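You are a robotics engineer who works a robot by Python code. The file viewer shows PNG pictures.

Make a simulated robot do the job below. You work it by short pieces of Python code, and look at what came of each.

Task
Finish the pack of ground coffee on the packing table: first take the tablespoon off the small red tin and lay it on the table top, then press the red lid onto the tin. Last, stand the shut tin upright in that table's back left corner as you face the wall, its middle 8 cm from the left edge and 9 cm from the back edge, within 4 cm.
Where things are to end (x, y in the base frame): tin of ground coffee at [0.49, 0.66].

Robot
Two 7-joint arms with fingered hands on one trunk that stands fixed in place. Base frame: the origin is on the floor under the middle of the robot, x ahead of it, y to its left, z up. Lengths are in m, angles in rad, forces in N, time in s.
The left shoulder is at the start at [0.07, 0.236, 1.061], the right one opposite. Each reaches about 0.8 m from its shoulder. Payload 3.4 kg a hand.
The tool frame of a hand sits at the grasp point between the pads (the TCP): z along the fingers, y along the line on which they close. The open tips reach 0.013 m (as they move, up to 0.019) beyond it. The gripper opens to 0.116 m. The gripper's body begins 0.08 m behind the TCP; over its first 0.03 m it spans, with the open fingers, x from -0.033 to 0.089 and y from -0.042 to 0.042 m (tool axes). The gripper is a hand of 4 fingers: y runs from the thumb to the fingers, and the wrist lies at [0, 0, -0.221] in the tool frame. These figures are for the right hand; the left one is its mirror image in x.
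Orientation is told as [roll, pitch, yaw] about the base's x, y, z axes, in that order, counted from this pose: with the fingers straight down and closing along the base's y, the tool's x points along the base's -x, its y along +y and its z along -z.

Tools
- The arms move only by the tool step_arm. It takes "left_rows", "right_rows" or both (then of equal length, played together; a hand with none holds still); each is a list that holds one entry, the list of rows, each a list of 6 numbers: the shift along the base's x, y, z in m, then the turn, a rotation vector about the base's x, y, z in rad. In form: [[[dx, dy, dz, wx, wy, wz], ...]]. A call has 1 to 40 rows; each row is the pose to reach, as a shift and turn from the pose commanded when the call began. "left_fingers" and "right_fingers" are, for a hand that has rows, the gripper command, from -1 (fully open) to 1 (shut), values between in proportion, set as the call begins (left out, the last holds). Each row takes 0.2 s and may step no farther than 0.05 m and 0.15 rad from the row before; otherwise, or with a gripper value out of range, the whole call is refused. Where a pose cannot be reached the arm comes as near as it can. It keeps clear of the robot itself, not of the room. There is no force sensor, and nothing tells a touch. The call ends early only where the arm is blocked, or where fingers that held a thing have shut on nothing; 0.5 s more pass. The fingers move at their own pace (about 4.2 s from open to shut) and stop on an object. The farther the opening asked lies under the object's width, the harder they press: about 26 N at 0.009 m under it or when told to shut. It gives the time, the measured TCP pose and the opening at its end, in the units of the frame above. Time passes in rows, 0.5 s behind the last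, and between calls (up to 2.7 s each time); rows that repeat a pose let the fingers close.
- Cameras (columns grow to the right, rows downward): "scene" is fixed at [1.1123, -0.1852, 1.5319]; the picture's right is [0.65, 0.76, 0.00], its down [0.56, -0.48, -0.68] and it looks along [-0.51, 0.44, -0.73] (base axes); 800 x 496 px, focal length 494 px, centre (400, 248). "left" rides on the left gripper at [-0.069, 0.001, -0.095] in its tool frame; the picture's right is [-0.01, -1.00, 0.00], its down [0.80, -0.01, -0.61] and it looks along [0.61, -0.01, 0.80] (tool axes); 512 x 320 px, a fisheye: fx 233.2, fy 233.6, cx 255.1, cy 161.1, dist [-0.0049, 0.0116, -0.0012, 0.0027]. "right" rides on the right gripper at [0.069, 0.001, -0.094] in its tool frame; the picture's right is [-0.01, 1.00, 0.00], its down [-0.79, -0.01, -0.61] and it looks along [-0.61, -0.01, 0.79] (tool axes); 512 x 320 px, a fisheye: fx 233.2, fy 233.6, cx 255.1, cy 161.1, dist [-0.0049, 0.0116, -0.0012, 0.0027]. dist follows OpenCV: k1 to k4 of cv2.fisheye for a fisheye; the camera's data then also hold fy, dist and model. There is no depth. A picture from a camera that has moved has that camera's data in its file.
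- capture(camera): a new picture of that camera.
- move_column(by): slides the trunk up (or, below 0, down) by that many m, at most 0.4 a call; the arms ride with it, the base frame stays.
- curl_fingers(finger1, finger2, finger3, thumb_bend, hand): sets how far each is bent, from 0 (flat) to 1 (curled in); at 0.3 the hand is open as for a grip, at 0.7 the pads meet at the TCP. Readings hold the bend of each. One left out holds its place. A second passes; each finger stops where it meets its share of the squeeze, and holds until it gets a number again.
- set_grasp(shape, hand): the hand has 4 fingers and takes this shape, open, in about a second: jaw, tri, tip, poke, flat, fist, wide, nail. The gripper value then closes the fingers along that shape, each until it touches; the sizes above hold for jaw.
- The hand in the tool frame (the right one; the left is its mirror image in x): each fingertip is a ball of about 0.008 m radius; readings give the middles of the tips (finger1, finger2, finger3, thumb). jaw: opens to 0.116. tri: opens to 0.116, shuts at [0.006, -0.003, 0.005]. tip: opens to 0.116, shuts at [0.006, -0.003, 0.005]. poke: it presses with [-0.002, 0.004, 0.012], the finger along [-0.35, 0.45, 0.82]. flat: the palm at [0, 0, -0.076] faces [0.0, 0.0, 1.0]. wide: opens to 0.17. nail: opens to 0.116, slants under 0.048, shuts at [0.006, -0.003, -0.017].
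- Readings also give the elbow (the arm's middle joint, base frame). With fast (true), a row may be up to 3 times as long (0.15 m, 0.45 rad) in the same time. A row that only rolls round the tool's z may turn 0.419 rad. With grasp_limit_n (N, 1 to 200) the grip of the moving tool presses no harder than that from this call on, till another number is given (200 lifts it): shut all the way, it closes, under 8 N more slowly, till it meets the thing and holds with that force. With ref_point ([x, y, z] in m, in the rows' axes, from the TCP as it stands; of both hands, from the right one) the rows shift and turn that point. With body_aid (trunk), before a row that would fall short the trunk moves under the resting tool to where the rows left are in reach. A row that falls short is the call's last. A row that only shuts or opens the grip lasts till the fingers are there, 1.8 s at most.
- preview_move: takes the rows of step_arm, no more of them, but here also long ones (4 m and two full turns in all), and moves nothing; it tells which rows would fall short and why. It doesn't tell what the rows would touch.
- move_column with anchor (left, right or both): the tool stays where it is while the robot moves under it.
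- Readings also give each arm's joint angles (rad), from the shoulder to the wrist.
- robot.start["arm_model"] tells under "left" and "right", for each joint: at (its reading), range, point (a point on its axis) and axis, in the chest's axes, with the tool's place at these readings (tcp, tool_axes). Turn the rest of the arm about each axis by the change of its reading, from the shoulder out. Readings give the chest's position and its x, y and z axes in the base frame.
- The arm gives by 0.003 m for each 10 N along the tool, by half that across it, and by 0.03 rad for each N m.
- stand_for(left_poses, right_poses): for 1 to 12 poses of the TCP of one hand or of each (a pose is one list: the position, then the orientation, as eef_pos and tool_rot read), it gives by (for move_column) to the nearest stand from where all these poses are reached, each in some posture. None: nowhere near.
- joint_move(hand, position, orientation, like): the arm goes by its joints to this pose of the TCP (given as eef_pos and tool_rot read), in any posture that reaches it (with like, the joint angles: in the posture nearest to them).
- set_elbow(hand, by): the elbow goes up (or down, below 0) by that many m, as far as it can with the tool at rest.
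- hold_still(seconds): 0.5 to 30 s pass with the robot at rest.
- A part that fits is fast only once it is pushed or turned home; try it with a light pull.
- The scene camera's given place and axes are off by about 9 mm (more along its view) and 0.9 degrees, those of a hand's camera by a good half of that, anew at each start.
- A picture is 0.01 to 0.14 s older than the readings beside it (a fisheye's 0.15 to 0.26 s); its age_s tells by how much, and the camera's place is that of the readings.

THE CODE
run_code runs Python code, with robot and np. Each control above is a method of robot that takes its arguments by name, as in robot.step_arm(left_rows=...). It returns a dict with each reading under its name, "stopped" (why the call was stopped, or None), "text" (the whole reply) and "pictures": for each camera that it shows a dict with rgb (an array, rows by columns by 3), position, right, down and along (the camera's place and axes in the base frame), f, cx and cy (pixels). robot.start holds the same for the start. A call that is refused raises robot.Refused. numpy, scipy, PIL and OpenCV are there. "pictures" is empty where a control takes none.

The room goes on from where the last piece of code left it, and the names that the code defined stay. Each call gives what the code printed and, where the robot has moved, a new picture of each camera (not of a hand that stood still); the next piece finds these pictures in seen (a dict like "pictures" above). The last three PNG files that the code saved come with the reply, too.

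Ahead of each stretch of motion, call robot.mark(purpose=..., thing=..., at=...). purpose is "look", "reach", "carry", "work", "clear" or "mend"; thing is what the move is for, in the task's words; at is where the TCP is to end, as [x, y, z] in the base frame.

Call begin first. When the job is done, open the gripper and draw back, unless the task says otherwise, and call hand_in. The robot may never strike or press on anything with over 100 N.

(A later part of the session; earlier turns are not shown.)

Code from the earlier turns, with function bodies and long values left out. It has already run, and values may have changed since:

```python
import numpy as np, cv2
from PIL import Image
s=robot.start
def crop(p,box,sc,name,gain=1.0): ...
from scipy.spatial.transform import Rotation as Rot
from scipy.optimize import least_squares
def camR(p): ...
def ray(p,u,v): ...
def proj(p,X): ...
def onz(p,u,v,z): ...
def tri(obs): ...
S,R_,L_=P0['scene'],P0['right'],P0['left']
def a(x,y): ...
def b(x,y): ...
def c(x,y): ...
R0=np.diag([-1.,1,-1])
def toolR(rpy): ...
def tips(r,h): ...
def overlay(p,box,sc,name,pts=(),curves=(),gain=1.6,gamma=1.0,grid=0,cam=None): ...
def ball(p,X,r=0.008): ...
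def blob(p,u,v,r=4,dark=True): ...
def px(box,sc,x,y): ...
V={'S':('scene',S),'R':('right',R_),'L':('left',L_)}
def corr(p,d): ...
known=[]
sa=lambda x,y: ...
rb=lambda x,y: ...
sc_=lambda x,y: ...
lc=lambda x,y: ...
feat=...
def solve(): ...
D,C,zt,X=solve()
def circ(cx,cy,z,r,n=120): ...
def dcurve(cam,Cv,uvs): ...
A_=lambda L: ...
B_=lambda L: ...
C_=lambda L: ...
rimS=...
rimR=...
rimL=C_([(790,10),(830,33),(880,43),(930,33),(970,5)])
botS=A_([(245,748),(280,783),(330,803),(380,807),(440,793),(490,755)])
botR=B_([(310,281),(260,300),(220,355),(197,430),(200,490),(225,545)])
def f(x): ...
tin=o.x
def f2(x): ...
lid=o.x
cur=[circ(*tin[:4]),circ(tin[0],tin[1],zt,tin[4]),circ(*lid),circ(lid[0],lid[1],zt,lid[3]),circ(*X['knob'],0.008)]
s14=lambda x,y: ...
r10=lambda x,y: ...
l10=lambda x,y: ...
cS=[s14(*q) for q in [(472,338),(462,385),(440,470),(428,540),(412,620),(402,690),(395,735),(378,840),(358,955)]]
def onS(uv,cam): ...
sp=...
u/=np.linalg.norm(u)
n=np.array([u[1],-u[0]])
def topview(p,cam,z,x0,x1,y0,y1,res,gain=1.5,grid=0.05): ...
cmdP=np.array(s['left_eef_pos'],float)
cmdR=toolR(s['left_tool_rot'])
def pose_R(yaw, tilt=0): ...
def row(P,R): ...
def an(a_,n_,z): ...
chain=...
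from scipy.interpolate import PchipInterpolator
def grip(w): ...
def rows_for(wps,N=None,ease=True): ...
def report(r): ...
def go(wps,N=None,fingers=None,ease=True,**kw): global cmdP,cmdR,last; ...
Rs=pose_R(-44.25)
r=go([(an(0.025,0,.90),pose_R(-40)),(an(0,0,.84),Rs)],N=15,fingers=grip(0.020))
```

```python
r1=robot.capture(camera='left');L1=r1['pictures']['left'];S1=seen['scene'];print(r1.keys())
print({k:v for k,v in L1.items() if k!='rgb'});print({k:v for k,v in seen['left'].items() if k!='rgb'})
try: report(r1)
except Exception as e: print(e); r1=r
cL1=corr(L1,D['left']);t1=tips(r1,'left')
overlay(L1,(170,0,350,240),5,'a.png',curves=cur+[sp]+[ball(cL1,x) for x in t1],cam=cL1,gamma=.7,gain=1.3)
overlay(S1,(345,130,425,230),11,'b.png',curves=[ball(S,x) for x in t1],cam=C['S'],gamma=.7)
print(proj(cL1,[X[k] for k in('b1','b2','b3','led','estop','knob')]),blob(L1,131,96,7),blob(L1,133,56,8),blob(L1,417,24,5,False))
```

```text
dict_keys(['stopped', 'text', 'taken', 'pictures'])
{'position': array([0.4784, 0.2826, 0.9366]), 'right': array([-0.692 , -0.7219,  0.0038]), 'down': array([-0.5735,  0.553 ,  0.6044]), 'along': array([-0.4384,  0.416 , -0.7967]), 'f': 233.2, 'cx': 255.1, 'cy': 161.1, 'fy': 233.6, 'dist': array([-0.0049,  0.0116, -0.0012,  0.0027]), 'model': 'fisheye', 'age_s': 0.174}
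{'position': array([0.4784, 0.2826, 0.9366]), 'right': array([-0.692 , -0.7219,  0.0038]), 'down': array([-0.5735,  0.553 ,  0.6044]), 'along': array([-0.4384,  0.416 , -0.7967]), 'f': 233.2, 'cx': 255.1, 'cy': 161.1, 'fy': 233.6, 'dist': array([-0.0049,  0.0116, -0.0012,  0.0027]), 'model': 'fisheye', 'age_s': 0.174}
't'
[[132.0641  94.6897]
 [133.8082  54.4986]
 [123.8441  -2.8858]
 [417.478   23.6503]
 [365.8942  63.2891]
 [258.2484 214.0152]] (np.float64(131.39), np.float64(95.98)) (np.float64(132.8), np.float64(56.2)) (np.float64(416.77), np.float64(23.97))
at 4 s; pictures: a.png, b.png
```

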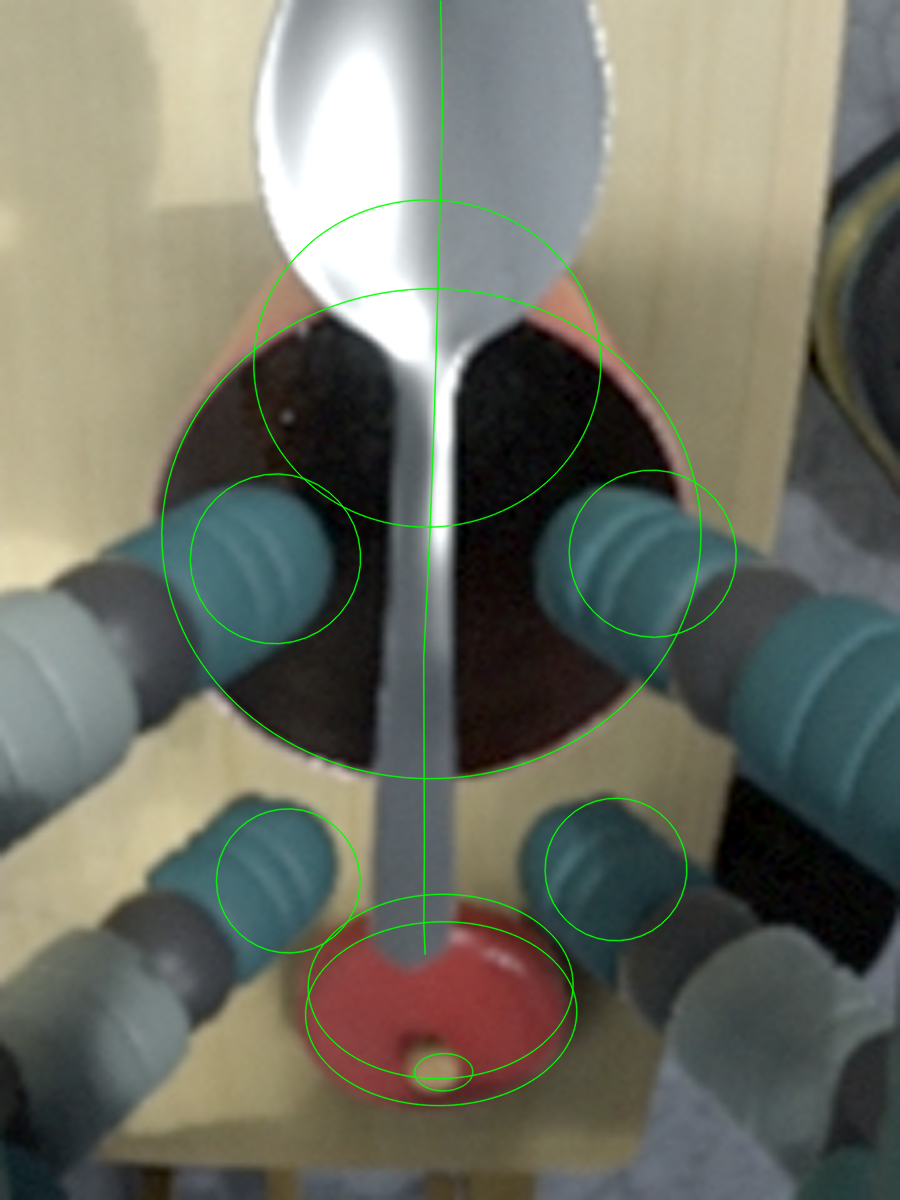

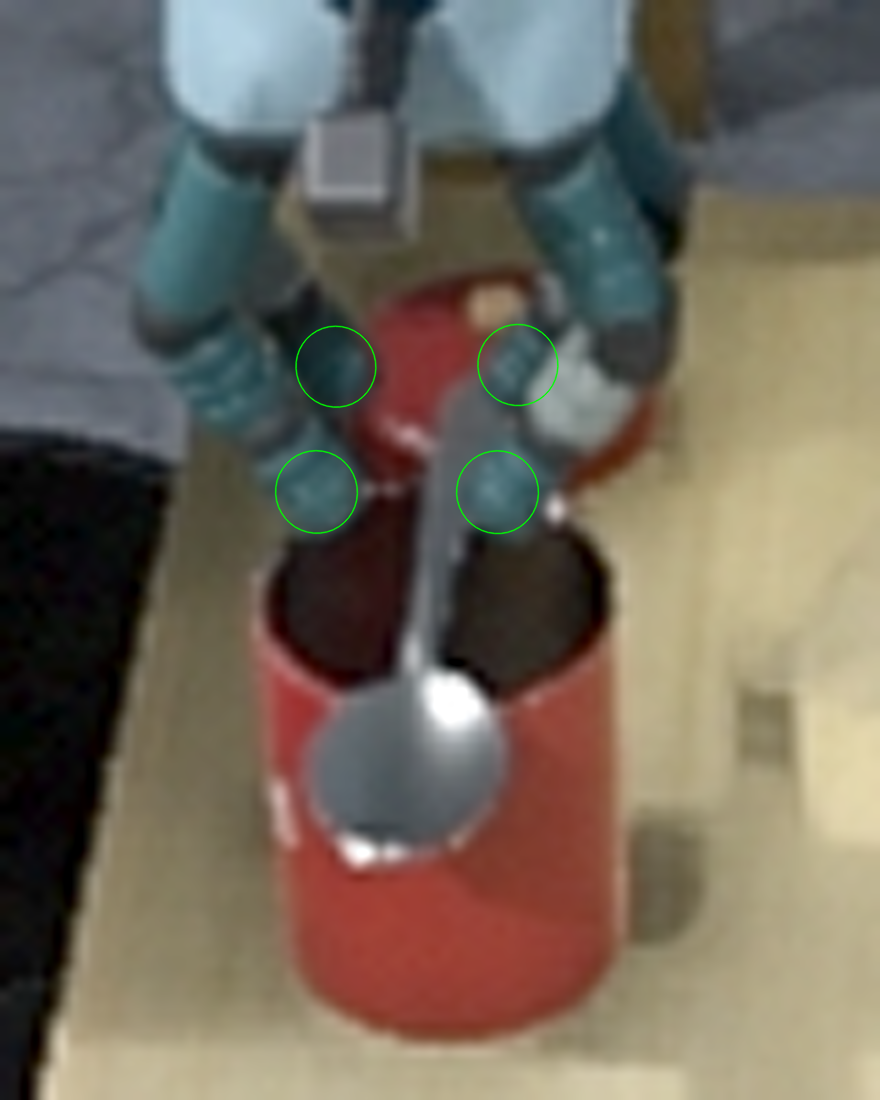

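```python
def orth(R): U,_,Vt=np.linalg.svd(R);return U@Vt
Rt0=toolR(s['left_tool_rot']);Mt=Rt0.T@(L_['position']-s['left_eef_pos']);MR=Rt0.T@orth(camR(L_))
def tool_from_cam(p):
    R=orth(camR(p))@MR.T;return p['position']-R@Mt,R
P1,Rr1=tool_from_cam(L1);print(Mt,P1,P1-cmdP,Rot.from_matrix(Rr1@cmdR.T).as_rotvec())
t1=P1+np.array(r['left_fingertips'])@Rr1.T
V['L1']=('left',L1)
l5=lambda x,y:px((170,0),5,x,y)
feat['b1'][1].append(('L1',(131.39,95.98),.5));feat['b2'][1].append(('L1',(132.8,56.2),.5));feat['led'][1].append(('L1',(416.77,23.97),.4))
feat['knob'][1].append(('L1',l5(435,1075),.7));feat['spend'][1].append(('L1',l5(412,968),.7))
s11=lambda x,y:px((345,130),11,x,y)
known.append(('S',t1[0],s11(503,497),.6));known.append(('S',t1[3],s11(320,495),.6))
for P_,q in zip(t1,[(250,570),(265,872),(592,868),(618,570)]): known.append(('L1',P_,l5(*q),1.8))
D,C,zt,X=solve()
rimL1=[l5(*q) for q in [(325,312),(250,355),(195,420),(157,500),(218,708),(270,748),(320,768),(365,777),(470,776),(540,755),(620,698),(683,490),(660,425),(605,358),(535,316)]]
def f(x):
    cx,cy,z,r,rb_=x;T=circ(cx,cy,z,r);B=circ(cx,cy,zt+0.001,rb_)
    return np.r_[dcurve(C['S'],T,rimS),dcurve(C['R'],T,rimR),dcurve(C['L'],T,rimL),dcurve(C['S'],B,botS),dcurve(C['R'],B,botR),dcurve(C['L1'],T,rimL1)]
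o=least_squares(f,tin,x_scale=0.01);tin=o.x;print(tin,o.fun.round(1))
o=least_squares(f2,lid,x_scale=0.01);lid=o.x;print(lid)
cl=np.array([l5(*q) for q in [(433,0),(433,120),(426,380),(423,450),(421,560),(418,700),(415,800),(414,900),(412,968)]])
def onL(uv,cam):
    o,d=ray(cam,*uv)
    def f(t):
        q=proj(C['L1'],o+t[0]*d)[0];return [q[0]-np.interp(q[1],cl[:,1],cl[:,0])]
    t=least_squares(f,[0.4]).x[0];return o+t*d
for fn in(onS,onL):
  sp=np.array([fn(r10(*q),C['R']) for q in [(905,375),(885,420),(835,510),(780,610),(725,680),(650,745),(590,787),(545,820),(410,935),(310,1080)]])
  for p_ in sp: print(p_,'along',round((p_[:2]-tin[:2])@u,4),'across',round((p_[:2]-tin[:2])@n,4))
cur=[circ(*tin[:4]),circ(tin[0],tin[1],zt,tin[4]),circ(*lid),circ(lid[0],lid[1],zt,lid[3]),circ(*X['knob'],0.008)]
_=overlay(L1,(170,0,350,240),5,'a.png',curves=cur+[sp]+[ball(cL1,x) for x in t1],cam=C['L1'],gamma=.7,gain=1.3)
```

```text
[-0.07   -0.0008 -0.0956] [0.4288 0.3315 0.8408] [0.     0.0006 0.0008] [-0.005   0.0002 -0.    ]
S tip [ 0.5 -0.4]; S tip [-0.2 -0.1]; S tip [-0.2  0.8]; S tip [-0.1 -0.5]; S tip [-0.4  0.4]; S tip [-0.4  0.1]; S tip [0.4 0.3]; S tip [ 0.6 -0. ]; R tip [ 0.1 -0.9]; R tip [-1.4 -0.1]; R tip [-0.6  0.9]; R tip [ 0.1 -0.6]; L tip [ 0.5 -0.8]; L tip [0.4 1. ]; L tip [-0.6  0.5]; L tip [-0.1  0.9]; S tip [ 0.2 -0.2]; S tip [ 0.4 -0.1]; L1 tip [-0.5 -0.4]; L1 tip [-0.3  2.4]; L1 tip [-0.9  1.2]; L1 tip [ 0.3 -1.5]; 
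 b1 [0.5165 0.4449 0.7023] [('S', [-0.1, -0.1]), ('R', [-0.0, 0.1]), ('L1', [-0.1, 0.0])]
 b2 [0.5413 0.4037 0.7029] [('S', [0.2, 0.0]), ('R', [-0.0, -0.2]), ('L1', [0.0, -0.1])]
 b3 [0.5897 0.3613 0.7025] [('S', [-0.0, 0.0]), ('R', [0.1, 0.0])]
 led [ 0.1349 -0.1173  0.2388] [('S', [0.0, 0.0]), ('L', [0.2, 0.0]), ('L1', [-0.1, 0.1])]
 estop [0.136  0.1267 0.2423] [('S', [-0.0, -0.0]), ('L', [-0.0, -0.0])]
 b5 [0.101  0.9551 0.6994] [('S', [-0.0, 0.0]), ('L', [-0.1, 0.0])]
 sh1 [0.7284 0.192  0.7001] [('S', [-0.0, 0.1]), ('R', [0.1, -0.1])]
 sh2 [0.8699 0.0407 0.7   ] [('S', [-0.0, -0.0]), ('R', [0.0, 0.2])]
 sh3 [0.993  0.1558 0.7002] [('S', [-0.0, 0.1]), ('R', [0.1, -0.3])]
 st [ 0.7929 -0.0188  0.6996] [('S', [-0.1, 0.0]), ('R', [0.1, -0.0])]
 st2 [ 0.7533 -0.0455  0.6995] [('S', [-0.2, -0.1]), ('R', [0.1, 0.3])]
 cl1 [-0.1477  1.2983  0.6839] [('S', [0.1, -0.3]), ('L', [0.3, -0.3])]
 cl2 [-0.4289  1.2757  0.6892] [('S', [-0.0, -0.2]), ('L', [0.1, -0.2])]
 tape [0.0849 0.7099 0.6972] [('S', [-0.0, -0.0]), ('L', [-0.0, -0.0])]
 knob [0.2962 0.4547 0.7289] [('S', [-0.1, 0.0]), ('L', [-0.1, -0.1]), ('L1', [0.2, 0.1])]
 spend [0.3666 0.3939 0.7803] [('S', [-0.3, 0.1]), ('R', [0.8, 0.8]), ('L', [-0.8, -0.1]), ('L1', [0.8, -0.4])]
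 sptip [0.493  0.2699 0.8068] [('S', [0.5, -1.1]), ('R', [-0.9, -0.1])]
 {'scene': array([-0.0043,  0.0066,  0.0127, -0.0102, -0.0127,  0.0042]), 'right': array([-0.0025, -0.0003, -0.    ,  0.0005,  0.007 ,  0.0107]), 'left': array([-0.0015,  0.0031,  0.0018,  0.0074, -0.0001, -0.0002])} zt 0.6995829769002763 0.0014282885088534678 cost 17.572461564451608
{'knob': array([0.0011, 0.001 , 0.0016]), 'spend': array([0.001 , 0.001 , 0.0013]), 'sptip': array([0.0015, 0.0023, 0.0027])}
[0.4294 0.3319 0.7938 0.0365 0.036 ] [ 0.1 -0.1  0.2  0.1  0.1  0.  -0.2 -0.2  0.   0.1 -0.1  0.  -0.4 -0.   0.3  0.1 -0.  -0.1 -0.6 -0.3  0.2  0.1  0.4  0.3  0.1 -0.3  0.2  0.3  0.3  0.  -0.2
 -0.2 -0.2 -0.2 -0.1 -0.  -0.1 -0.1  0.2 -0.3 -0.   0.3  0.5  0.  -0.5 -1.3 -0.2  1.2  1.1  0.4 -0.2 -0.7 -0.6 -0.8 -0.1  0.4  0.7  0.6]
[0.2971 0.4545 0.7106 0.0387]
[0.3656 0.3948 0.7778] along 0.0895 across 0.0005
[0.3742 0.3868 0.7822] along 0.0778 across 0.0008
[0.3912 0.3703 0.7897] along 0.0541 across 0.0008
[0.4088 0.3533 0.7977] along 0.0296 across 0.0009
[0.4215 0.3411 0.8008] along 0.0121 across 0.0011
[0.4342 0.3277 0.8011] along -0.0064 across 0.0004
[0.443  0.3187 0.7996] along -0.019 across -0.0
[0.4497 0.3119 0.7986] along -0.0285 across -0.0002
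[0.471  0.2905 0.7987] along -0.0587 across -0.0007
[0.4921 0.271  0.8075] along -0.0874 across 0.0001
[0.3655 0.3958 0.777 ] along 0.0903 across 0.0012
[0.3742 0.3871 0.7819] along 0.078 across 0.001
[0.3912 0.3702 0.7897] along 0.0541 across 0.0008
[0.4088 0.3527 0.7982] along 0.0293 across 0.0005
[0.4214 0.34   0.8017] along 0.0114 across 0.0002
[0.4341 0.3272 0.8015] along -0.0066 across -0.0
[0.4429 0.3184 0.7998] along -0.0191 across -0.0002
[0.4496 0.3115 0.799 ] along -0.0287 across -0.0005
[0.4708 0.2901 0.799 ] along -0.0588 across -0.001
[0.4918 0.2702 0.8083] along -0.0877 across -0.0007
at 4 s; pictures: a.png
```

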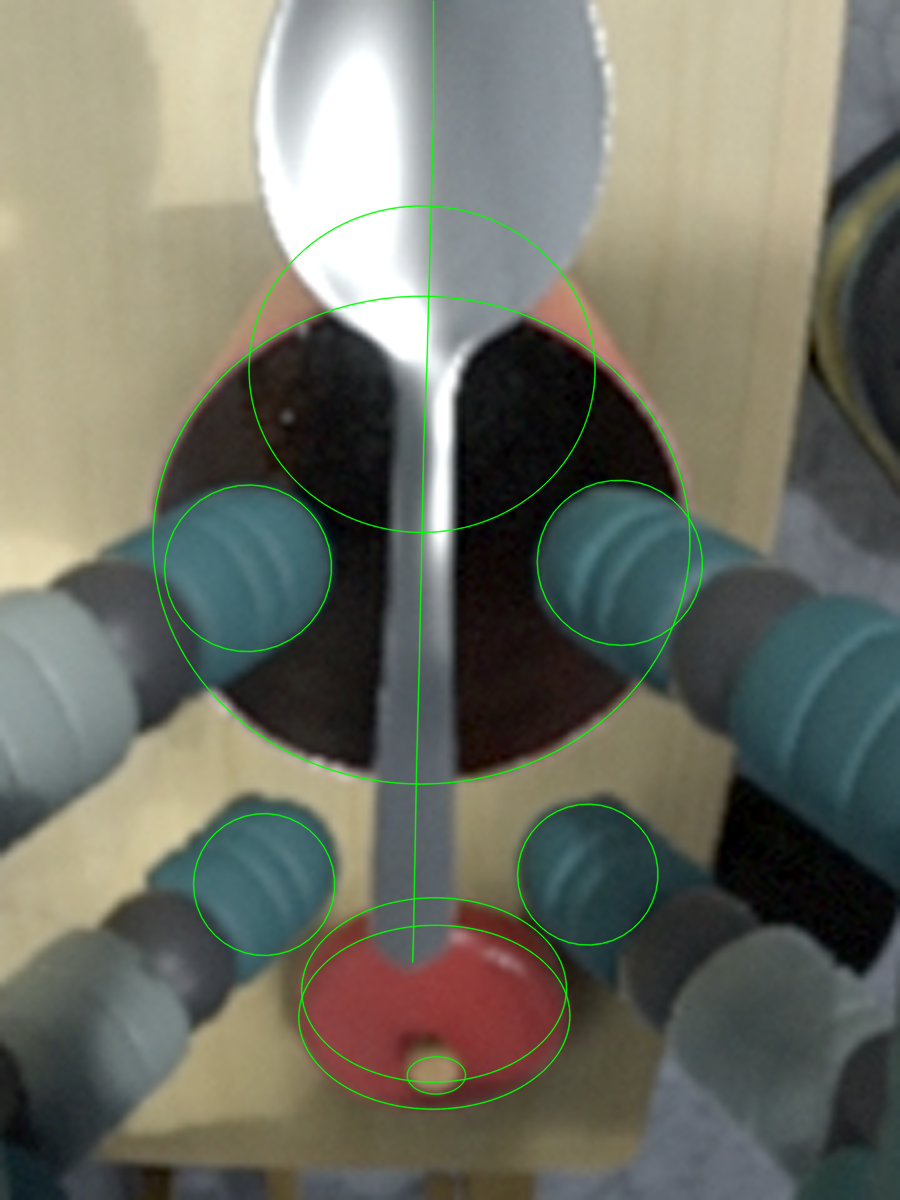

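```python
r=go([([.4293,.3316,.8022],Rs)],N=5)
r=go([(cmdP,Rs)],N=4,fingers=1.0,grasp_limit_n=10)
```

```text
5 rows
stopped None t 5.8
cmd [0.4293 0.3316 0.8022] meas [0.4284, 0.3315, 0.8033] err [-0.0009 -0.0001  0.0011] rot [-0.004, -0.002, -0.771] roterr [-0.0043  0.0014  0.0013]
w 0.0207 [0.63, 0.63, 0.63, 0.63] [[-0.0193, 0.0173, 0.0045], [0.0189, 0.0183, 0.003], [0.0183, -0.0183, 0.0044], [-0.0197, -0.0183, 0.0056]]
q [-0.641, 2.197, 0.298, 1.96, 1.923, -1.009, 1.381] elbow [0.1924, 0.452, 1.1808] chest [0.0036, 0.0012, 1.0612]
4 rows
stopped None t 8.1
cmd [0.4293 0.3316 0.8022] meas [0.4284, 0.3314, 0.8032] err [-0.0009 -0.0002  0.001 ] rot [-0.004, -0.004, -0.771] roterr [-0.0057 -0.0001  0.0013]
w 0.0 [0.72, 0.71, 0.71, 0.7] [[-0.0193, 0.0035, 0.0035], [0.0181, 0.0057, 0.0028], [0.0183, -0.0049, 0.0042], [-0.0189, -0.0014, 0.0042]]
q [-0.641, 2.197, 0.298, 1.96, 1.922, -1.009, 1.382] elbow [0.1924, 0.452, 1.1808] chest [0.0036, 0.0012, 1.0612]
at 8 s; pictures: scene, left
```

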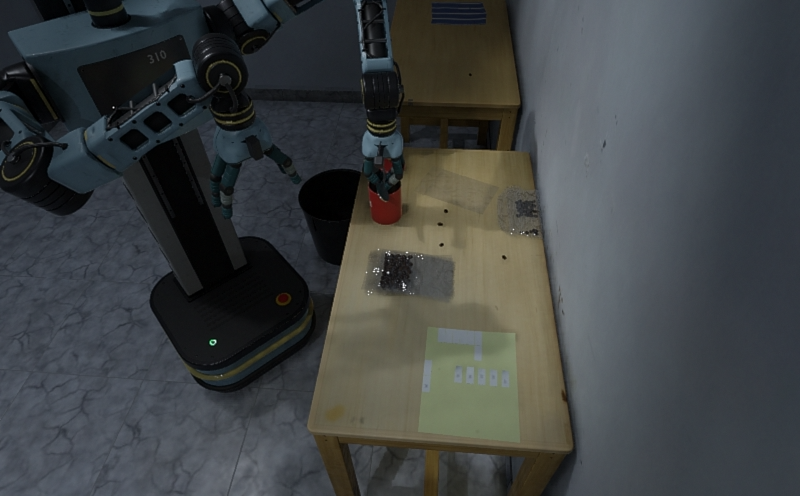

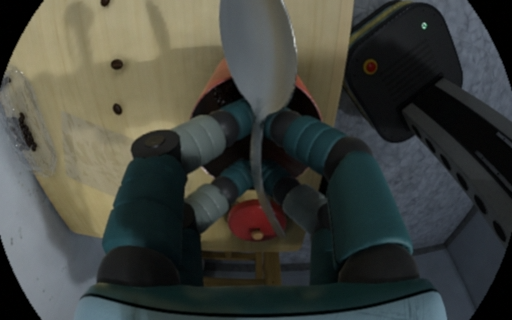

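```python
L2,S2=seen['left'],seen['scene'];cL2=corr(L2,D['left']);P2,Rr2=tool_from_cam(L2);t2=P2+np.array(r['left_fingertips'])@Rr2.T
print(r['text'][:200],P2)
_=overlay(L2,(170,0,350,250),5,'a.png',cam=cL2,gamma=.7,gain=1.5)
_=overlay(S2,(350,150,420,230),13,'b.png',curves=cur[:2],cam=C['S'],gamma=.7,gain=2)
R2=robot.capture(camera='right')['pictures']['right'];cR2=corr(R2,D['right'])
_=overlay(R2,(390,0,510,130),9,'c.png',curves=cur[:2],cam=cR2,gamma=.7,gain=1.4)
```

```text
t: 8.1
left_eef_pos: [0.4284, 0.3314, 0.8032]
left_tool_rot: [-0.004, -0.004, -0.771]
left_width: 0.0
left_shape: jaw
left_bend: [0.72, 0.71, 0.71, 0.7]
left_fingertips: [[-0.0193, 0.0035, 0.0035], [0 [0.4297 0.3322 0.8033]
at 8 s; pictures: a.png, b.png, c.png
```

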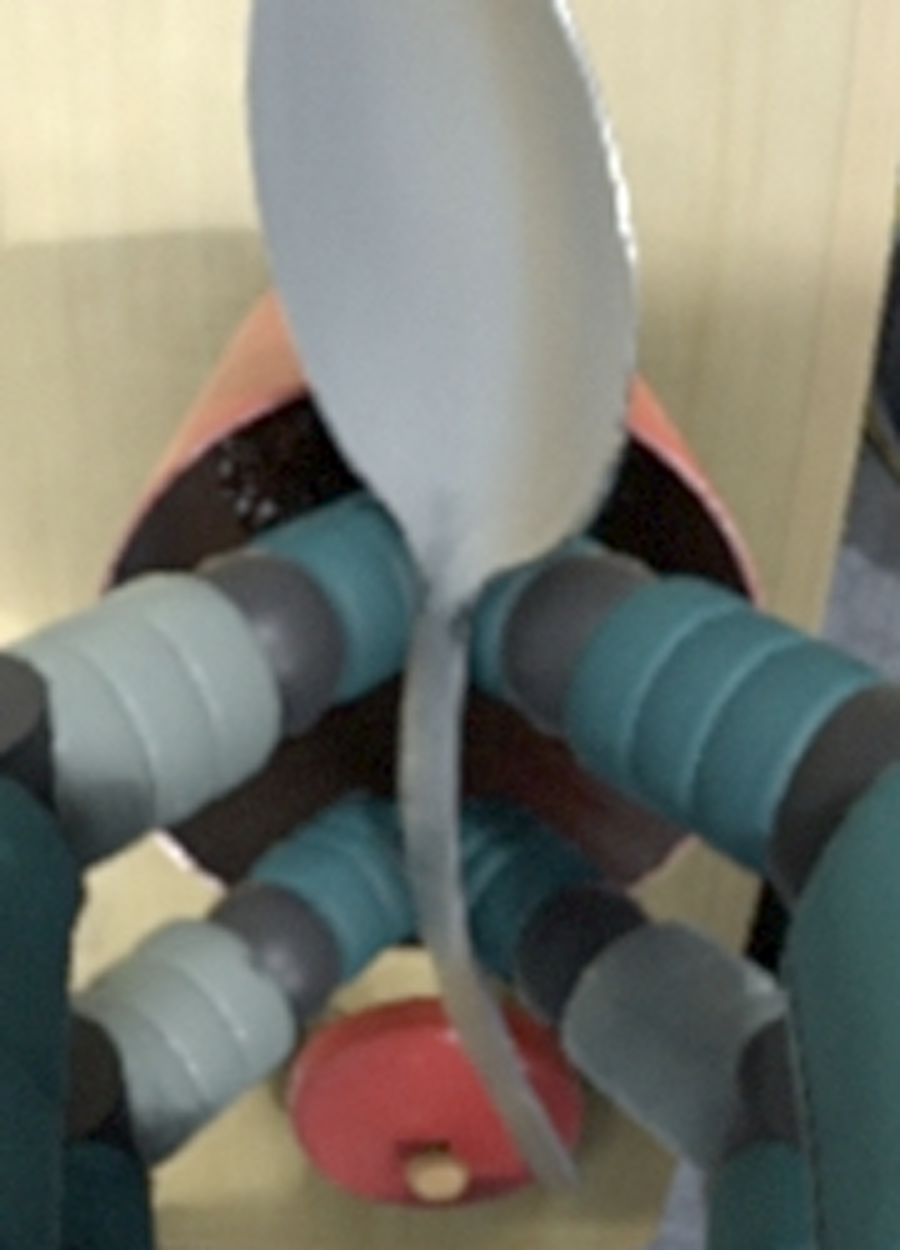

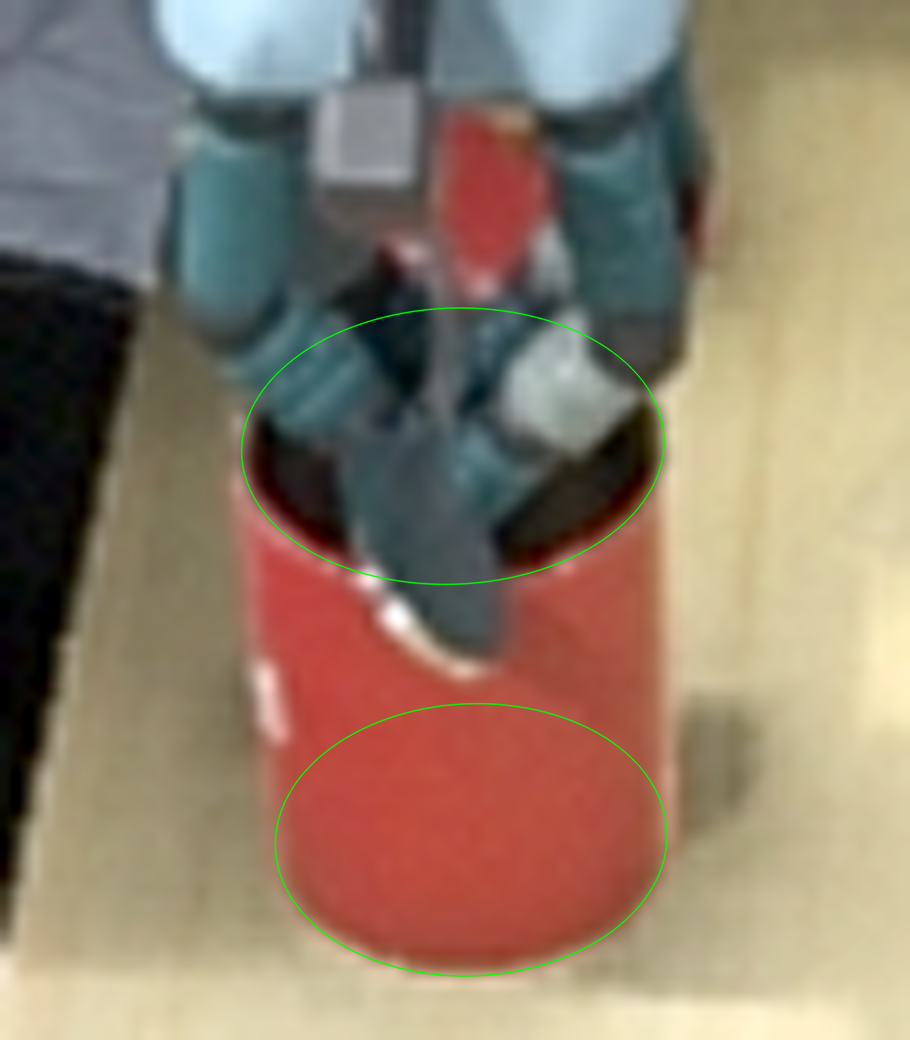

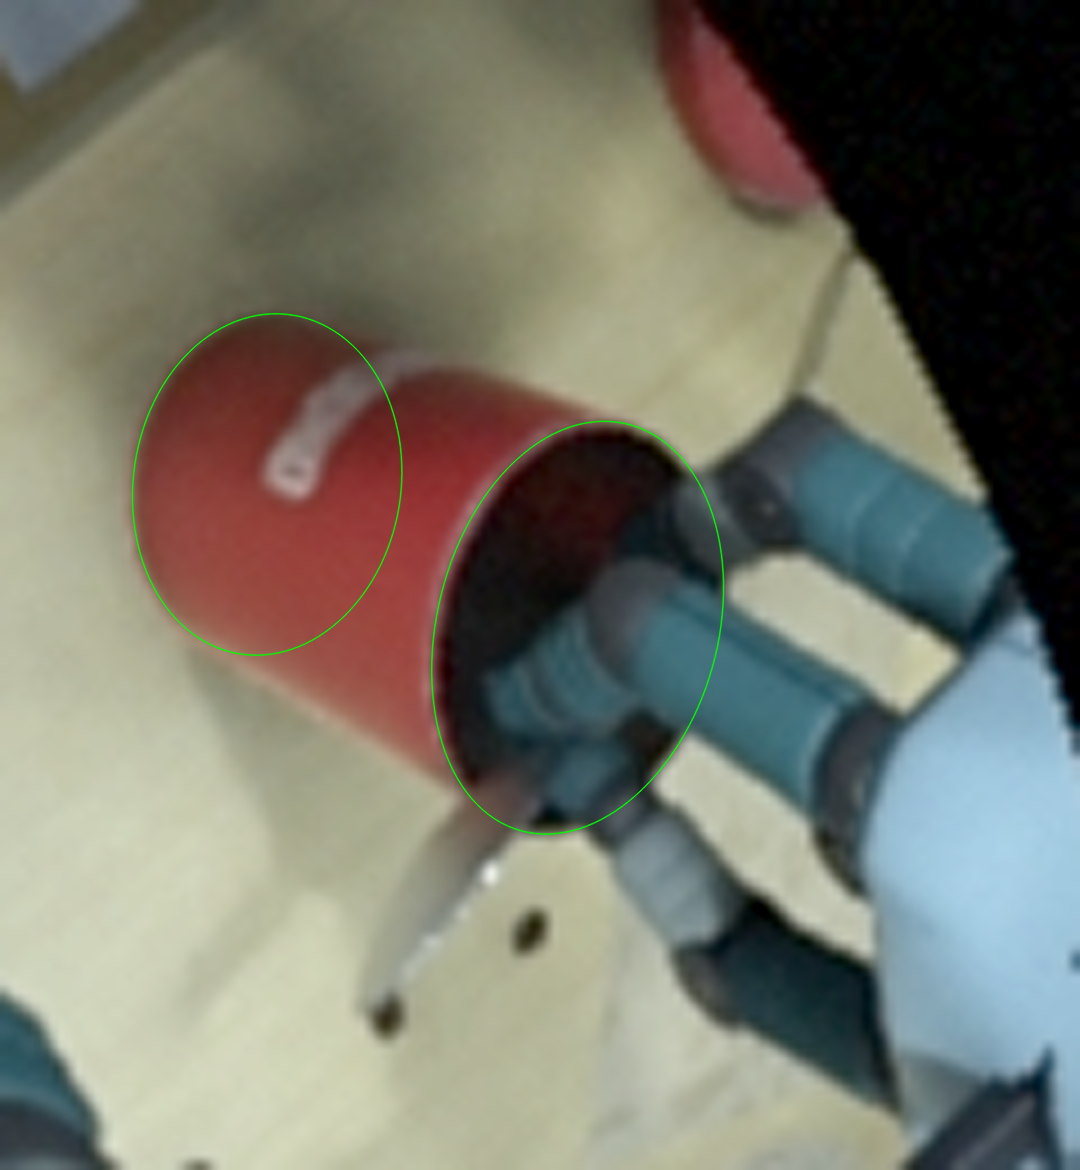

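```python
r9=lambda x,y:px((390,0),9,x,y); s13=lambda x,y:px((350,150),13,x,y)
def loc(p_): return np.array([(p_[:2]-tin[:2])@u,(p_[:2]-tin[:2])@n,p_[2]])
e,er=tri([(cL2,*l5(575,1190)),(cR2,*r9(850,250))]);print(loc(e),er)
e,er=tri([(C['S'],*s13(475,672)),(cR2,*r9(368,1015))]);print(loc(e),er)
# spoon outline model in its start pose
al=np.array([-.0877,-.0588,-.0287,-.0191,-.0066,.0114,.0293,.0541,.078,.0900]);zz=np.array([.8078,.7995,.799,.7998,.8015,.8015,.798,.7897,.7819,.7775])
zf=PchipInterpolator(al,zz)
def outline():
    t=np.linspace(0,np.pi,30);ab=-.0585-.0292*np.cos(t);wb=.0193*np.sin(t)*(1-0.10*np.cos(t))
    m=(wb>.0035)|(t<1);ab,wb=ab[m],wb[m]
    ah=np.array([-.028,-.015,0,.015,.03,.05,.07,.083,.088,.09]);wh=np.array([.0037,.0037,.0042,.005,.006,.007,.0075,.007,.004,0])
    A=np.r_[ab,ah];W=np.r_[wb,wh];A=np.r_[A,A[::-1]];W=np.r_[W,-W[::-1]]
    return np.array([an(a_,w_,zf(a_)) for a_,w_ in zip(A,W)])
SP=outline();c0=an(0,0,.8015)
obsL=[l5(*q) for q in [(250,0),(248,100),(265,250),(310,390),(370,495),(415,570),(400,700),(400,800),(420,920),(455,1020),(520,1150),(572,1190),(540,1110),(480,980),(462,850),(462,720),(475,595),(560,550),(615,480),(636,330),(622,190),(565,20)]]
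obsS=[s13(*q) for q in [(340,450),(350,540),(395,625),(460,675),(505,640),(495,550),(455,450)]]
obsR=[r9(*q) for q in [(368,1015),(430,945),(492,873),(385,900),(440,810),(805,370),(825,310),(845,258)]]
def mv(x,P=SP): return (P-c0)@Rot.from_rotvec(x[3:]).as_matrix().T+c0+x[:3]
def f(x):
    Q=mv(x);return np.r_[dcurve(cL2,Q,obsL)*.5,dcurve(C['S'],Q,obsS),dcurve(cR2,Q,obsR)]
best=min([least_squares(f,np.r_[0,0,.008,u*k,0],x_scale=.01,loss='soft_l1') for k in(.7,1,-.9)],key=lambda o:o.cost);xs=best.x
print(best.cost,xs[:3]@np.r_[u,0],xs[:3]@np.r_[n,0],xs[2],np.degrees([xs[3:5]@u,xs[3:5]@n,xs[5]]))
Q=mv(xs);LQ=np.array([loc(q) for q in Q]);print(LQ[::3])
_=overlay(L2,(170,0,350,250),4,'a.png',curves=[Q]+[ball(cL2,x) for x in t2],cam=cL2,gamma=.7,gain=1.5)
_=overlay(L1,(170,0,350,240),4,'b.png',curves=[SP],cam=C['L1'],gamma=.7,gain=1.3)
```

```text
[ 0.0875 -0.0234  0.7948] [0.0003, 0.0003]
[-0.0797  0.0118  0.8146] [0.0007, 0.0007]
code6:7: RuntimeWarning: invalid value encountered in divide
  e=B-A;t=np.clip(((q-A)*e).sum(1)/(e*e).sum(1),0,1);d=q-(A+t[:,None]*e);n=np.linalg.norm(d,axis=1);i=n.argmin()
Traceback (most recent call last):
  File "code14", line 22, in <module>
    best=min([least_squares(f,np.r_[0,0,.008,u*k,0],x_scale=.01,loss='soft_l1') for k in(.7,1,-.9)],key=lambda o:o.cost);xs=best.x
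              ~~~~~~~~~~~~~^^^^^^^^^^^^^^^^^^^^^^^^^^^^^^^^^^^^^^^^^^^^^^^^^^^^
ValueError: Residuals are not finite in the initial point.
at 8 s; pictures: none, as the robot has not moved
```

```python
keep=np.r_[True,np.linalg.norm(np.diff(SP,axis=0),axis=1)>1e-6];SP=SP[keep]
def mv(x,P=SP): return (P-c0)@Rot.from_rotvec(x[3:]).as_matrix().T+c0+x[:3]
best=min([least_squares(f,np.r_[0,0,.008,u*k,0],x_scale=.01,loss='soft_l1') for k in(.7,1,-.9)],key=lambda o:o.cost);xs=best.x
print(best.cost,xs[:3]@np.r_[u,0],xs[:3]@np.r_[n,0],xs[2],np.degrees([xs[3:5]@u,xs[3:5]@n,xs[5]]))
Q=mv(xs);LQ=np.array([loc(q) for q in Q]);print(LQ[::2])
_=overlay(L2,(170,0,350,250),4,'a.png',curves=[Q]+[ball(cL2,x) for x in t2],cam=cL2,gamma=.7,gain=1.5)
_=overlay(L1,(170,0,350,240),4,'b.png',curves=[SP],cam=C['L1'],gamma=.7,gain=1.3)
```

```text
13.292673567575424 0.00373386676459324 -0.000130062277957159 0.011459838941267946 [48.9643 -3.6854  1.774 ]
[[-0.0833  0.0093  0.821 ]
 [-0.0827  0.0115  0.8179]
 [-0.0807  0.0131  0.8146]
 [-0.0775  0.0142  0.811 ]
 [-0.0733  0.0146  0.8074]
 [-0.0682  0.0147  0.8042]
 [-0.0625  0.0145  0.8015]
 [-0.0563  0.0142  0.7999]
 [-0.05    0.0138  0.7993]
 [-0.044   0.0129  0.7995]
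 [-0.0384  0.0114  0.8005]
 [-0.0336  0.0093  0.8023]
 [-0.0298  0.0069  0.8047]
 [-0.0272  0.0041  0.8076]
 [-0.0244  0.0019  0.8098]
 [ 0.0037  0.0026  0.8098]
 [ 0.0334 -0.0006  0.8047]
 [ 0.0724 -0.0117  0.7931]
 [ 0.0899 -0.0197  0.7908]
 [ 0.0899 -0.0249  0.7969]
 [ 0.0724 -0.0215  0.8044]
 [ 0.0334 -0.0084  0.8138]
 [ 0.0037 -0.0029  0.8161]
 [-0.0244 -0.0029  0.8154]
 [-0.0272 -0.0048  0.8178]
 [-0.0299 -0.0073  0.821 ]
 [-0.0337 -0.0093  0.8237]
 [-0.0385 -0.0108  0.826 ]
 [-0.044  -0.0115  0.8276]
 [-0.0501 -0.0116  0.8285]
 [-0.0564 -0.011   0.8288]
 [-0.0625 -0.0093  0.8288]
 [-0.0683 -0.0066  0.8287]
 [-0.0734 -0.0034  0.8282]
 [-0.0776  0.0001  0.8272]
 [-0.0807  0.0034  0.8257]
 [-0.0827  0.0066  0.8236]
 [-0.0833  0.0093  0.821 ]]
at 8 s; pictures: a.png, b.png
```

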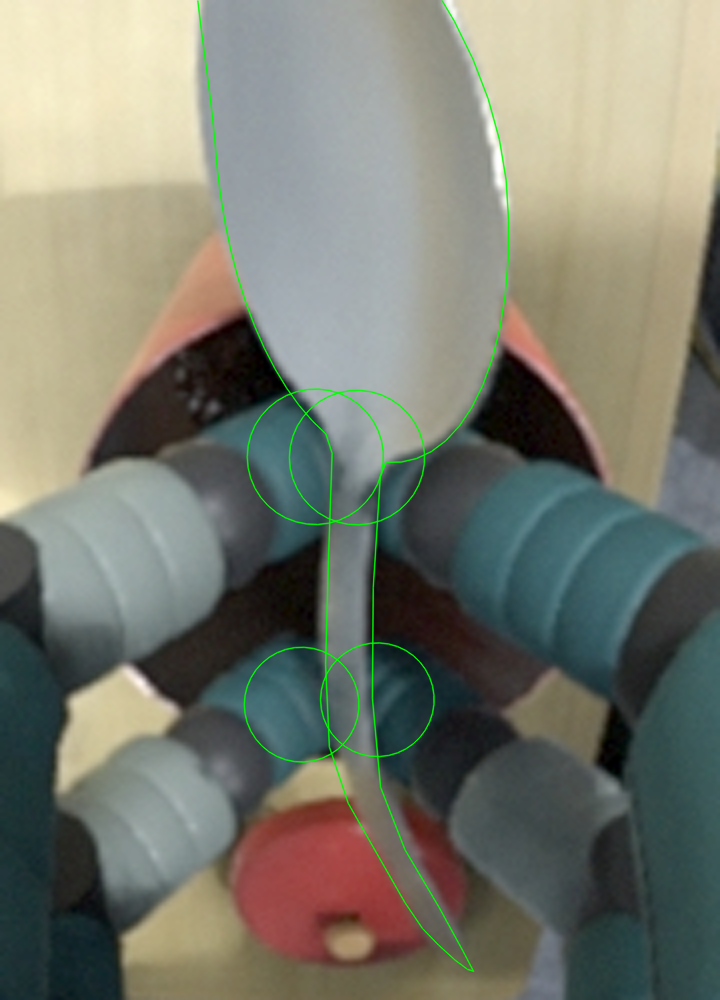

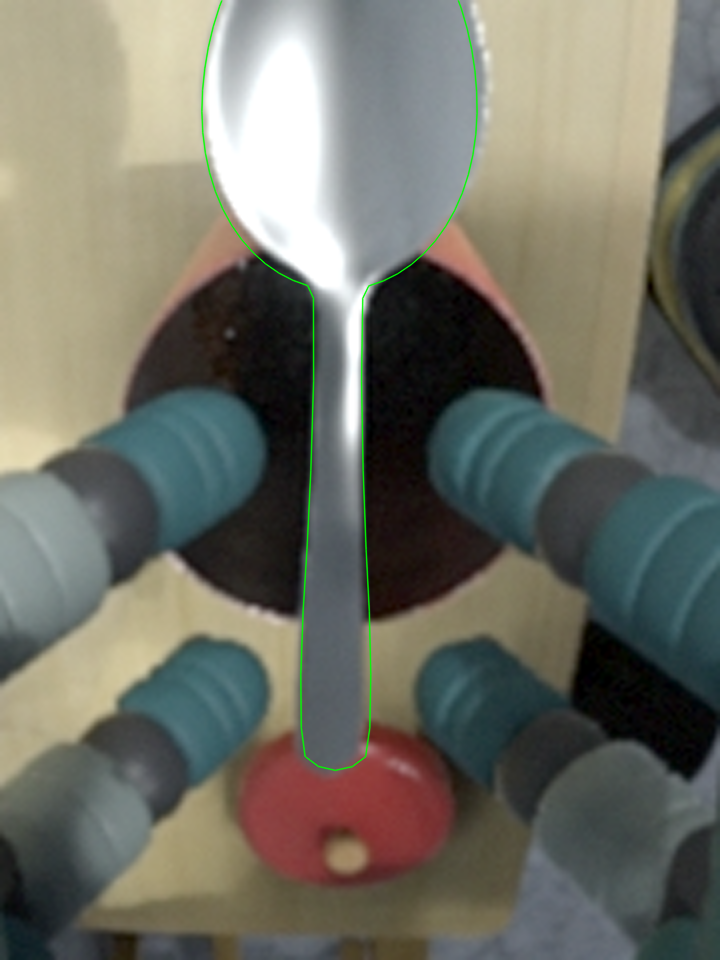

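```python
Rp=Rot.from_rotvec(-np.radians(19)*np.r_[u,0]).as_matrix()@Rs;Pp=an(-.105,.198,.7205);print(Pp,Rp[:,2])
print(robot.preview_move(left_rows=[[row(an(0,0,.84),Rs),row(an(-.06,.115,.835),Rp),row(Pp+[0,0,.04],Rp),row(Pp,Rp)]])['text'])
robot.mark(purpose='carry',thing='tablespoon',at=Pp.tolist())
r=go([(cmdP+[0,0,.032],Rs)],N=6)
L3=seen['left'];cL3=corr(L3,D['left']);P3,Rr3=tool_from_cam(L3);Qt=(Q-P2)@Rr2
_=overlay(L3,(170,0,350,250),4,'a.png',curves=[Qt@Rr3.T+P3]+cur[:1],cam=cL3,gamma=.7,gain=1.5)
```

```text
[0.6428 0.4005 0.7205] [ 0.2272  0.2332 -0.9455]
left hand would fall short: row 3, 4 (row 3: joint 1, 2 at its end (1 is at the shoulder); short by 0.034 m and 0.0 rad; another posture of the arm reaches the last pose; with body_aid the robot looks for a place from which the rows are in reach)
left fingertips at the last pose, as now bent (base frame): [[0.659, 0.389, 0.719], [0.634, 0.418, 0.719], [0.626, 0.41, 0.716], [0.656, 0.386, 0.717]]
6 rows
stopped None t 9.7
cmd [0.4293 0.3316 0.8342] meas [0.4298, 0.3307, 0.8351] err [ 0.0005 -0.0009  0.0009] rot [-0.004, -0.004, -0.771] roterr [-0.0057 -0.0001  0.0013]
w 0.0 [0.72, 0.71, 0.71, 0.7] [[-0.0193, 0.0035, 0.0035], [0.019, 0.0055, 0.004], [0.0183, -0.0049, 0.0042], [-0.0199, -0.001, 0.003]]
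q [-0.553, 2.182, 0.309, 1.967, 1.963, -1.093, 1.363] elbow [0.1803, 0.4552, 1.1876] chest [0.0035, 0.0012, 1.0612]
at 10 s; pictures: scene, left, a.png
```

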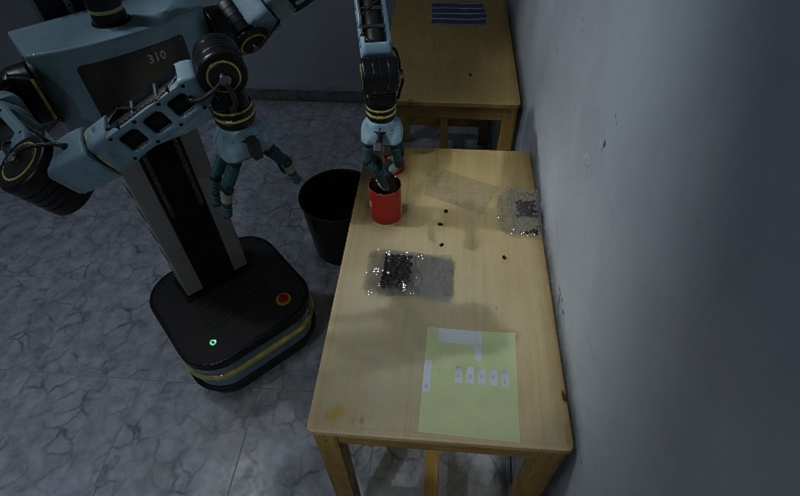

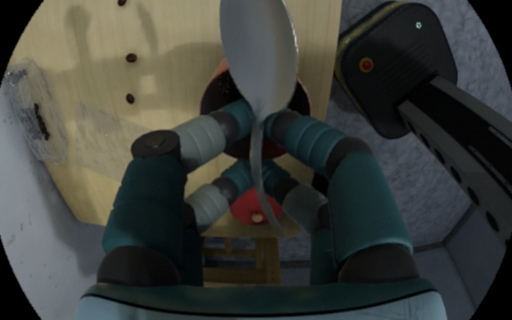

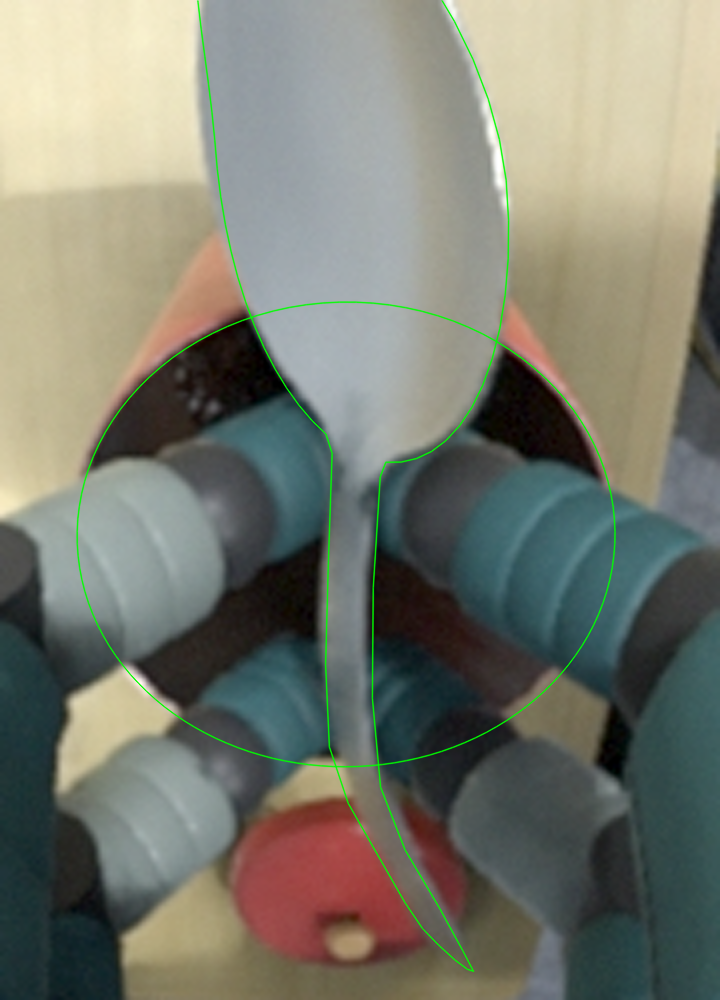

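```python
L3=seen['left'];S3=seen['scene']
s4=lambda x,y,z=0:loc(onz(C['S'],*px((280,120),4,x,y),zt+z))[:2]
polys={'empty':[s4(*q) for q in [(615,184),(878,270),(812,377),(535,288)]],
'full':[s4(*q,.004) for q in [(360,518),(692,543),(700,570),(690,732),(325,690)]],
'stand':[s4(*q,.01) for q in [(868,330),(880,290),(920,262),(1020,275),(1050,472),(910,465),(870,410)]]}
beans=np.array([loc(onz(C['S'],*q,zt+.003))[:2] for q in [(445.51,210.67),(439.84,223.94),(441.19,244.4),(503.7,256.94)]])
corners=np.array([loc(onz(C['S'],*q,zt))[:2] for q in [(366,146),(529.5,152),(573,449),(306.5,430)]]);print(polys,beans,corners,loc(np.array([.49,.66,0])),loc(lid[:3]))
from scipy.ndimage import distance_transform_edt as edt
g=lambda p_:np.round((np.array(p_)+[.6,.2])*1000).astype(np.int32)
def mask(items):
    m=np.zeros((700,1000),np.uint8)
    for k in items:
        if k in polys: cv2.fillPoly(m,[g(polys[k])],1)
        if k=='beans':
            for q in beans: cv2.circle(m,tuple(map(int,g(q))),5,1,-1)
        if k=='tin': cv2.circle(m,tuple(map(int,g([0,0]))),37,1,-1)
        if k=='rest':
            cv2.circle(m,tuple(map(int,g(loc(lid[:3])[:2]))),45,1,-1);cv2.circle(m,tuple(map(int,g(loc(np.array([.49,.66,0]))[:2]))),45,1,-1)
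            t=np.ones_like(m);cv2.fillPoly(t,[g(corners)],0);m|=t
    return edt(1-m)
dAll=mask(['empty','full','stand','beans','tin','rest']);dTall=mask(['tin','stand','full']);dTin=mask(['tin'])
spl=np.array([loc(q)[:2] for q in SP]);rect=lambda x0,x1,y:np.array([(x_,y_) for x_ in np.linspace(x0,x1,7) for y_ in np.linspace(-y,y,9)])
for dyaw in range(-105,106,15):
    Rz=Rot.from_euler('z',-dyaw,degrees=True).as_matrix()[:2,:2];out=[]
    sets=[(dAll,np.r_[spl,rect(-.026,.026,.028)]@Rz.T),(dTall,rect(-.03,.03,.052)@Rz.T),(dTin,rect(-.089,-.03,.012)@Rz.T)]
    for a_ in np.arange(-.15,.25,.004):
        for n_ in np.arange(-.05,.22,.004):
            if np.linalg.norm(an(a_,n_,0)[:2]-[.07,.236])>.545 or dAll[g([a_,n_])[1],g([a_,n_])[0]]<25: continue
            m=[d_[g(p_+[a_,n_])[:,1],g(p_+[a_,n_])[:,0]].min() for d_,p_ in sets];out.append((round(min(m),1),round(a_,3),round(n_,3),np.round(m).tolist()))
    print(dyaw,max(out))
for t_ in(19,28,35):
  for a_,n_ in[(-.1,.185),(-.085,.18)]:
    Rp=Rot.from_rotvec(-np.radians(t_)*np.r_[u,0]).as_matrix()@Rs;Pp=an(a_,n_,.722)
    print(t_,a_,n_,robot.preview_move(left_rows=[[row(an(-.06,.115,.835),Rp),row(Pp+[0,0,.04],Rp),row(Pp,Rp)]])['text'].split('\n')[0][:150])
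```

```text
{'empty': [array([0.189 , 0.1093]), array([0.1119, 0.2757]), array([0.0127, 0.2302]), array([0.0834, 0.0619])], 'full': [array([-0.1185, -0.0255]), array([-0.1265,  0.1583]), array([-0.1457,  0.1626]), array([-0.2538,  0.1569]), array([-0.2383, -0.0305])], 'stand': [array([0.0449, 0.264 ]), array([0.0816, 0.2736]), array([0.1092, 0.3001]), array([0.1002, 0.3604]), array([-0.0673,  0.358 ]), array([-0.0663,  0.2804]), array([-0.0235,  0.2608])]} [[ 0.0158  0.142 ]
 [-0.0297  0.1291]
 [-0.0943  0.133 ]
 [-0.1238  0.2696]] [[ 0.2652 -0.0778]
 [ 0.261   0.3669]
 [-0.5319  0.3524]
 [-0.5283 -0.0876]] [0.1855 0.2773 0.    ] [ 0.1803 -0.0045  0.7106]
-105 (np.float64(8.0), np.float64(0.222), np.float64(0.138), [8.0, 145.0, 201.0])
-90 (np.float64(10.0), np.float64(0.226), np.float64(0.146), [10.0, 134.0, 185.0])
-75 (np.float64(7.1), np.float64(-0.054), np.float64(0.094), [7.0, 10.0, 28.0])
-60 (np.float64(6.7), np.float64(-0.05), np.float64(0.094), [7.0, 10.0, 41.0])
-45 (np.float64(5.0), np.float64(0.094), np.float64(0.01), [5.0, 8.0, 11.0])
-30 (np.float64(2.8), np.float64(-0.034), np.float64(0.086), [3.0, 3.0, 45.0])
-15 (np.float64(4.1), np.float64(-0.03), np.float64(0.09), [4.0, 6.0, 54.0])
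0 (np.float64(4.0), np.float64(-0.074), np.float64(-0.05), [4.0, 7.0, 74.0])
15 (np.float64(2.8), np.float64(-0.058), np.float64(0.162), [3.0, 24.0, 145.0])
30 (np.float64(7.3), np.float64(-0.058), np.float64(0.162), [7.0, 15.0, 153.0])
45 (np.float64(9.1), np.float64(-0.046), np.float64(0.17), [9.0, 22.0, 161.0])
60 (np.float64(10.8), np.float64(-0.03), np.float64(0.178), [11.0, 32.0, 169.0])
75 (np.float64(8.1), np.float64(-0.022), np.float64(0.174), [8.0, 47.0, 167.0])
90 (np.float64(10.0), np.float64(0.226), np.float64(0.146), [10.0, 134.0, 240.0])
105 (np.float64(9.2), np.float64(0.218), np.float64(0.162), [9.0, 115.0, 252.0])
19 -0.1 0.185 left hand would fall short: row 2, 3 (row 2: joint 1, 2 at its end (1 is at the shoulder); short by 0.022 m and 0.0 rad; another posture of the arm re
19 -0.085 0.18 left hand would fall short: row 2, 3 (row 2: joint 1, 2 at its end (1 is at the shoulder); short by 0.008 m and 0.0 rad; another posture of the arm re
28 -0.1 0.185 left hand would fall short: row 2, 3 (row 2: joint 1, 2 at its end (1 is at the shoulder); short by 0.013 m and 0.0 rad; another posture of the arm re
28 -0.085 0.18 left hand would fall short: row 3 (row 3: joint 1, 2 at its end (1 is at the shoulder); short by 0.037 m and 0.0 rad; another posture of the arm reach
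35 -0.1 0.185 left hand would fall short: row 2, 3 (row 2: joint 1, 2 at its end (1 is at the shoulder); short by 0.012 m and 0.0 rad; another posture of the arm re
35 -0.085 0.18 left hand would fall short: row 3 (row 3: joint 1, 2 at its end (1 is at the shoulder); short by 0.037 m and 0.0 rad; another posture of the arm reach
at 10 s; pictures: scene
```

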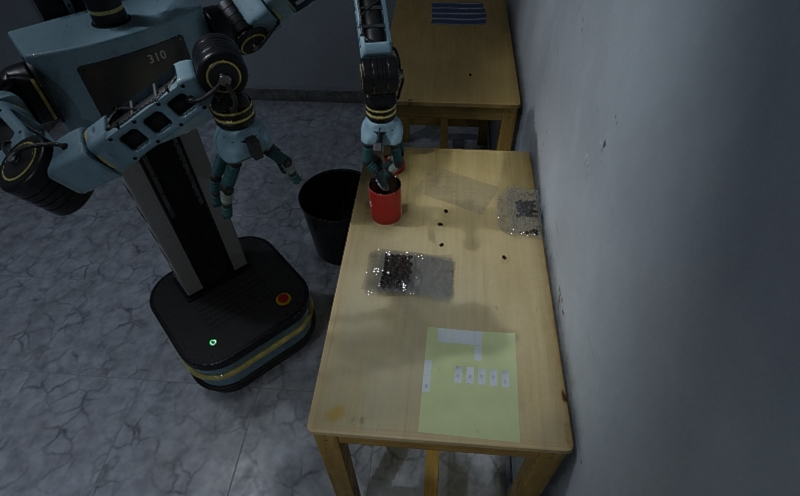

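```python
Rp=Rot.from_rotvec(-np.radians(19)*np.r_[u,0]).as_matrix()@Rs;Pp=an(-.105,.198,.7205)
for dz in(.10,.09,.07):
    print(dz,robot.preview_move(left_rows=[rows_for([(Pp+[0,0,.125],Rp)],12).tolist()+[row(Pp+[0,0,dz],Rp)]])['text'].split('\n')[0][:200])
```

```text
0.1 left hand would fall short: row 13 (row 13: joint 1, 2 at its end (1 is at the shoulder); short by 0.017 m and 0.0 rad; another posture of the arm reaches the last pose; with body_aid the robot looks 
0.09 left hand would fall short: row 13 (row 13: joint 1, 2 at its end (1 is at the shoulder); short by 0.024 m and 0.0 rad; another posture of the arm reaches the last pose; with body_aid the robot looks 
0.07 left hand would fall short: row 13 (row 13: joint 1, 2 at its end (1 is at the shoulder); short by 0.046 m and 0.0 rad; another posture of the arm reaches the last pose; with body_aid the robot looks
at 10 s; pictures: scene
```

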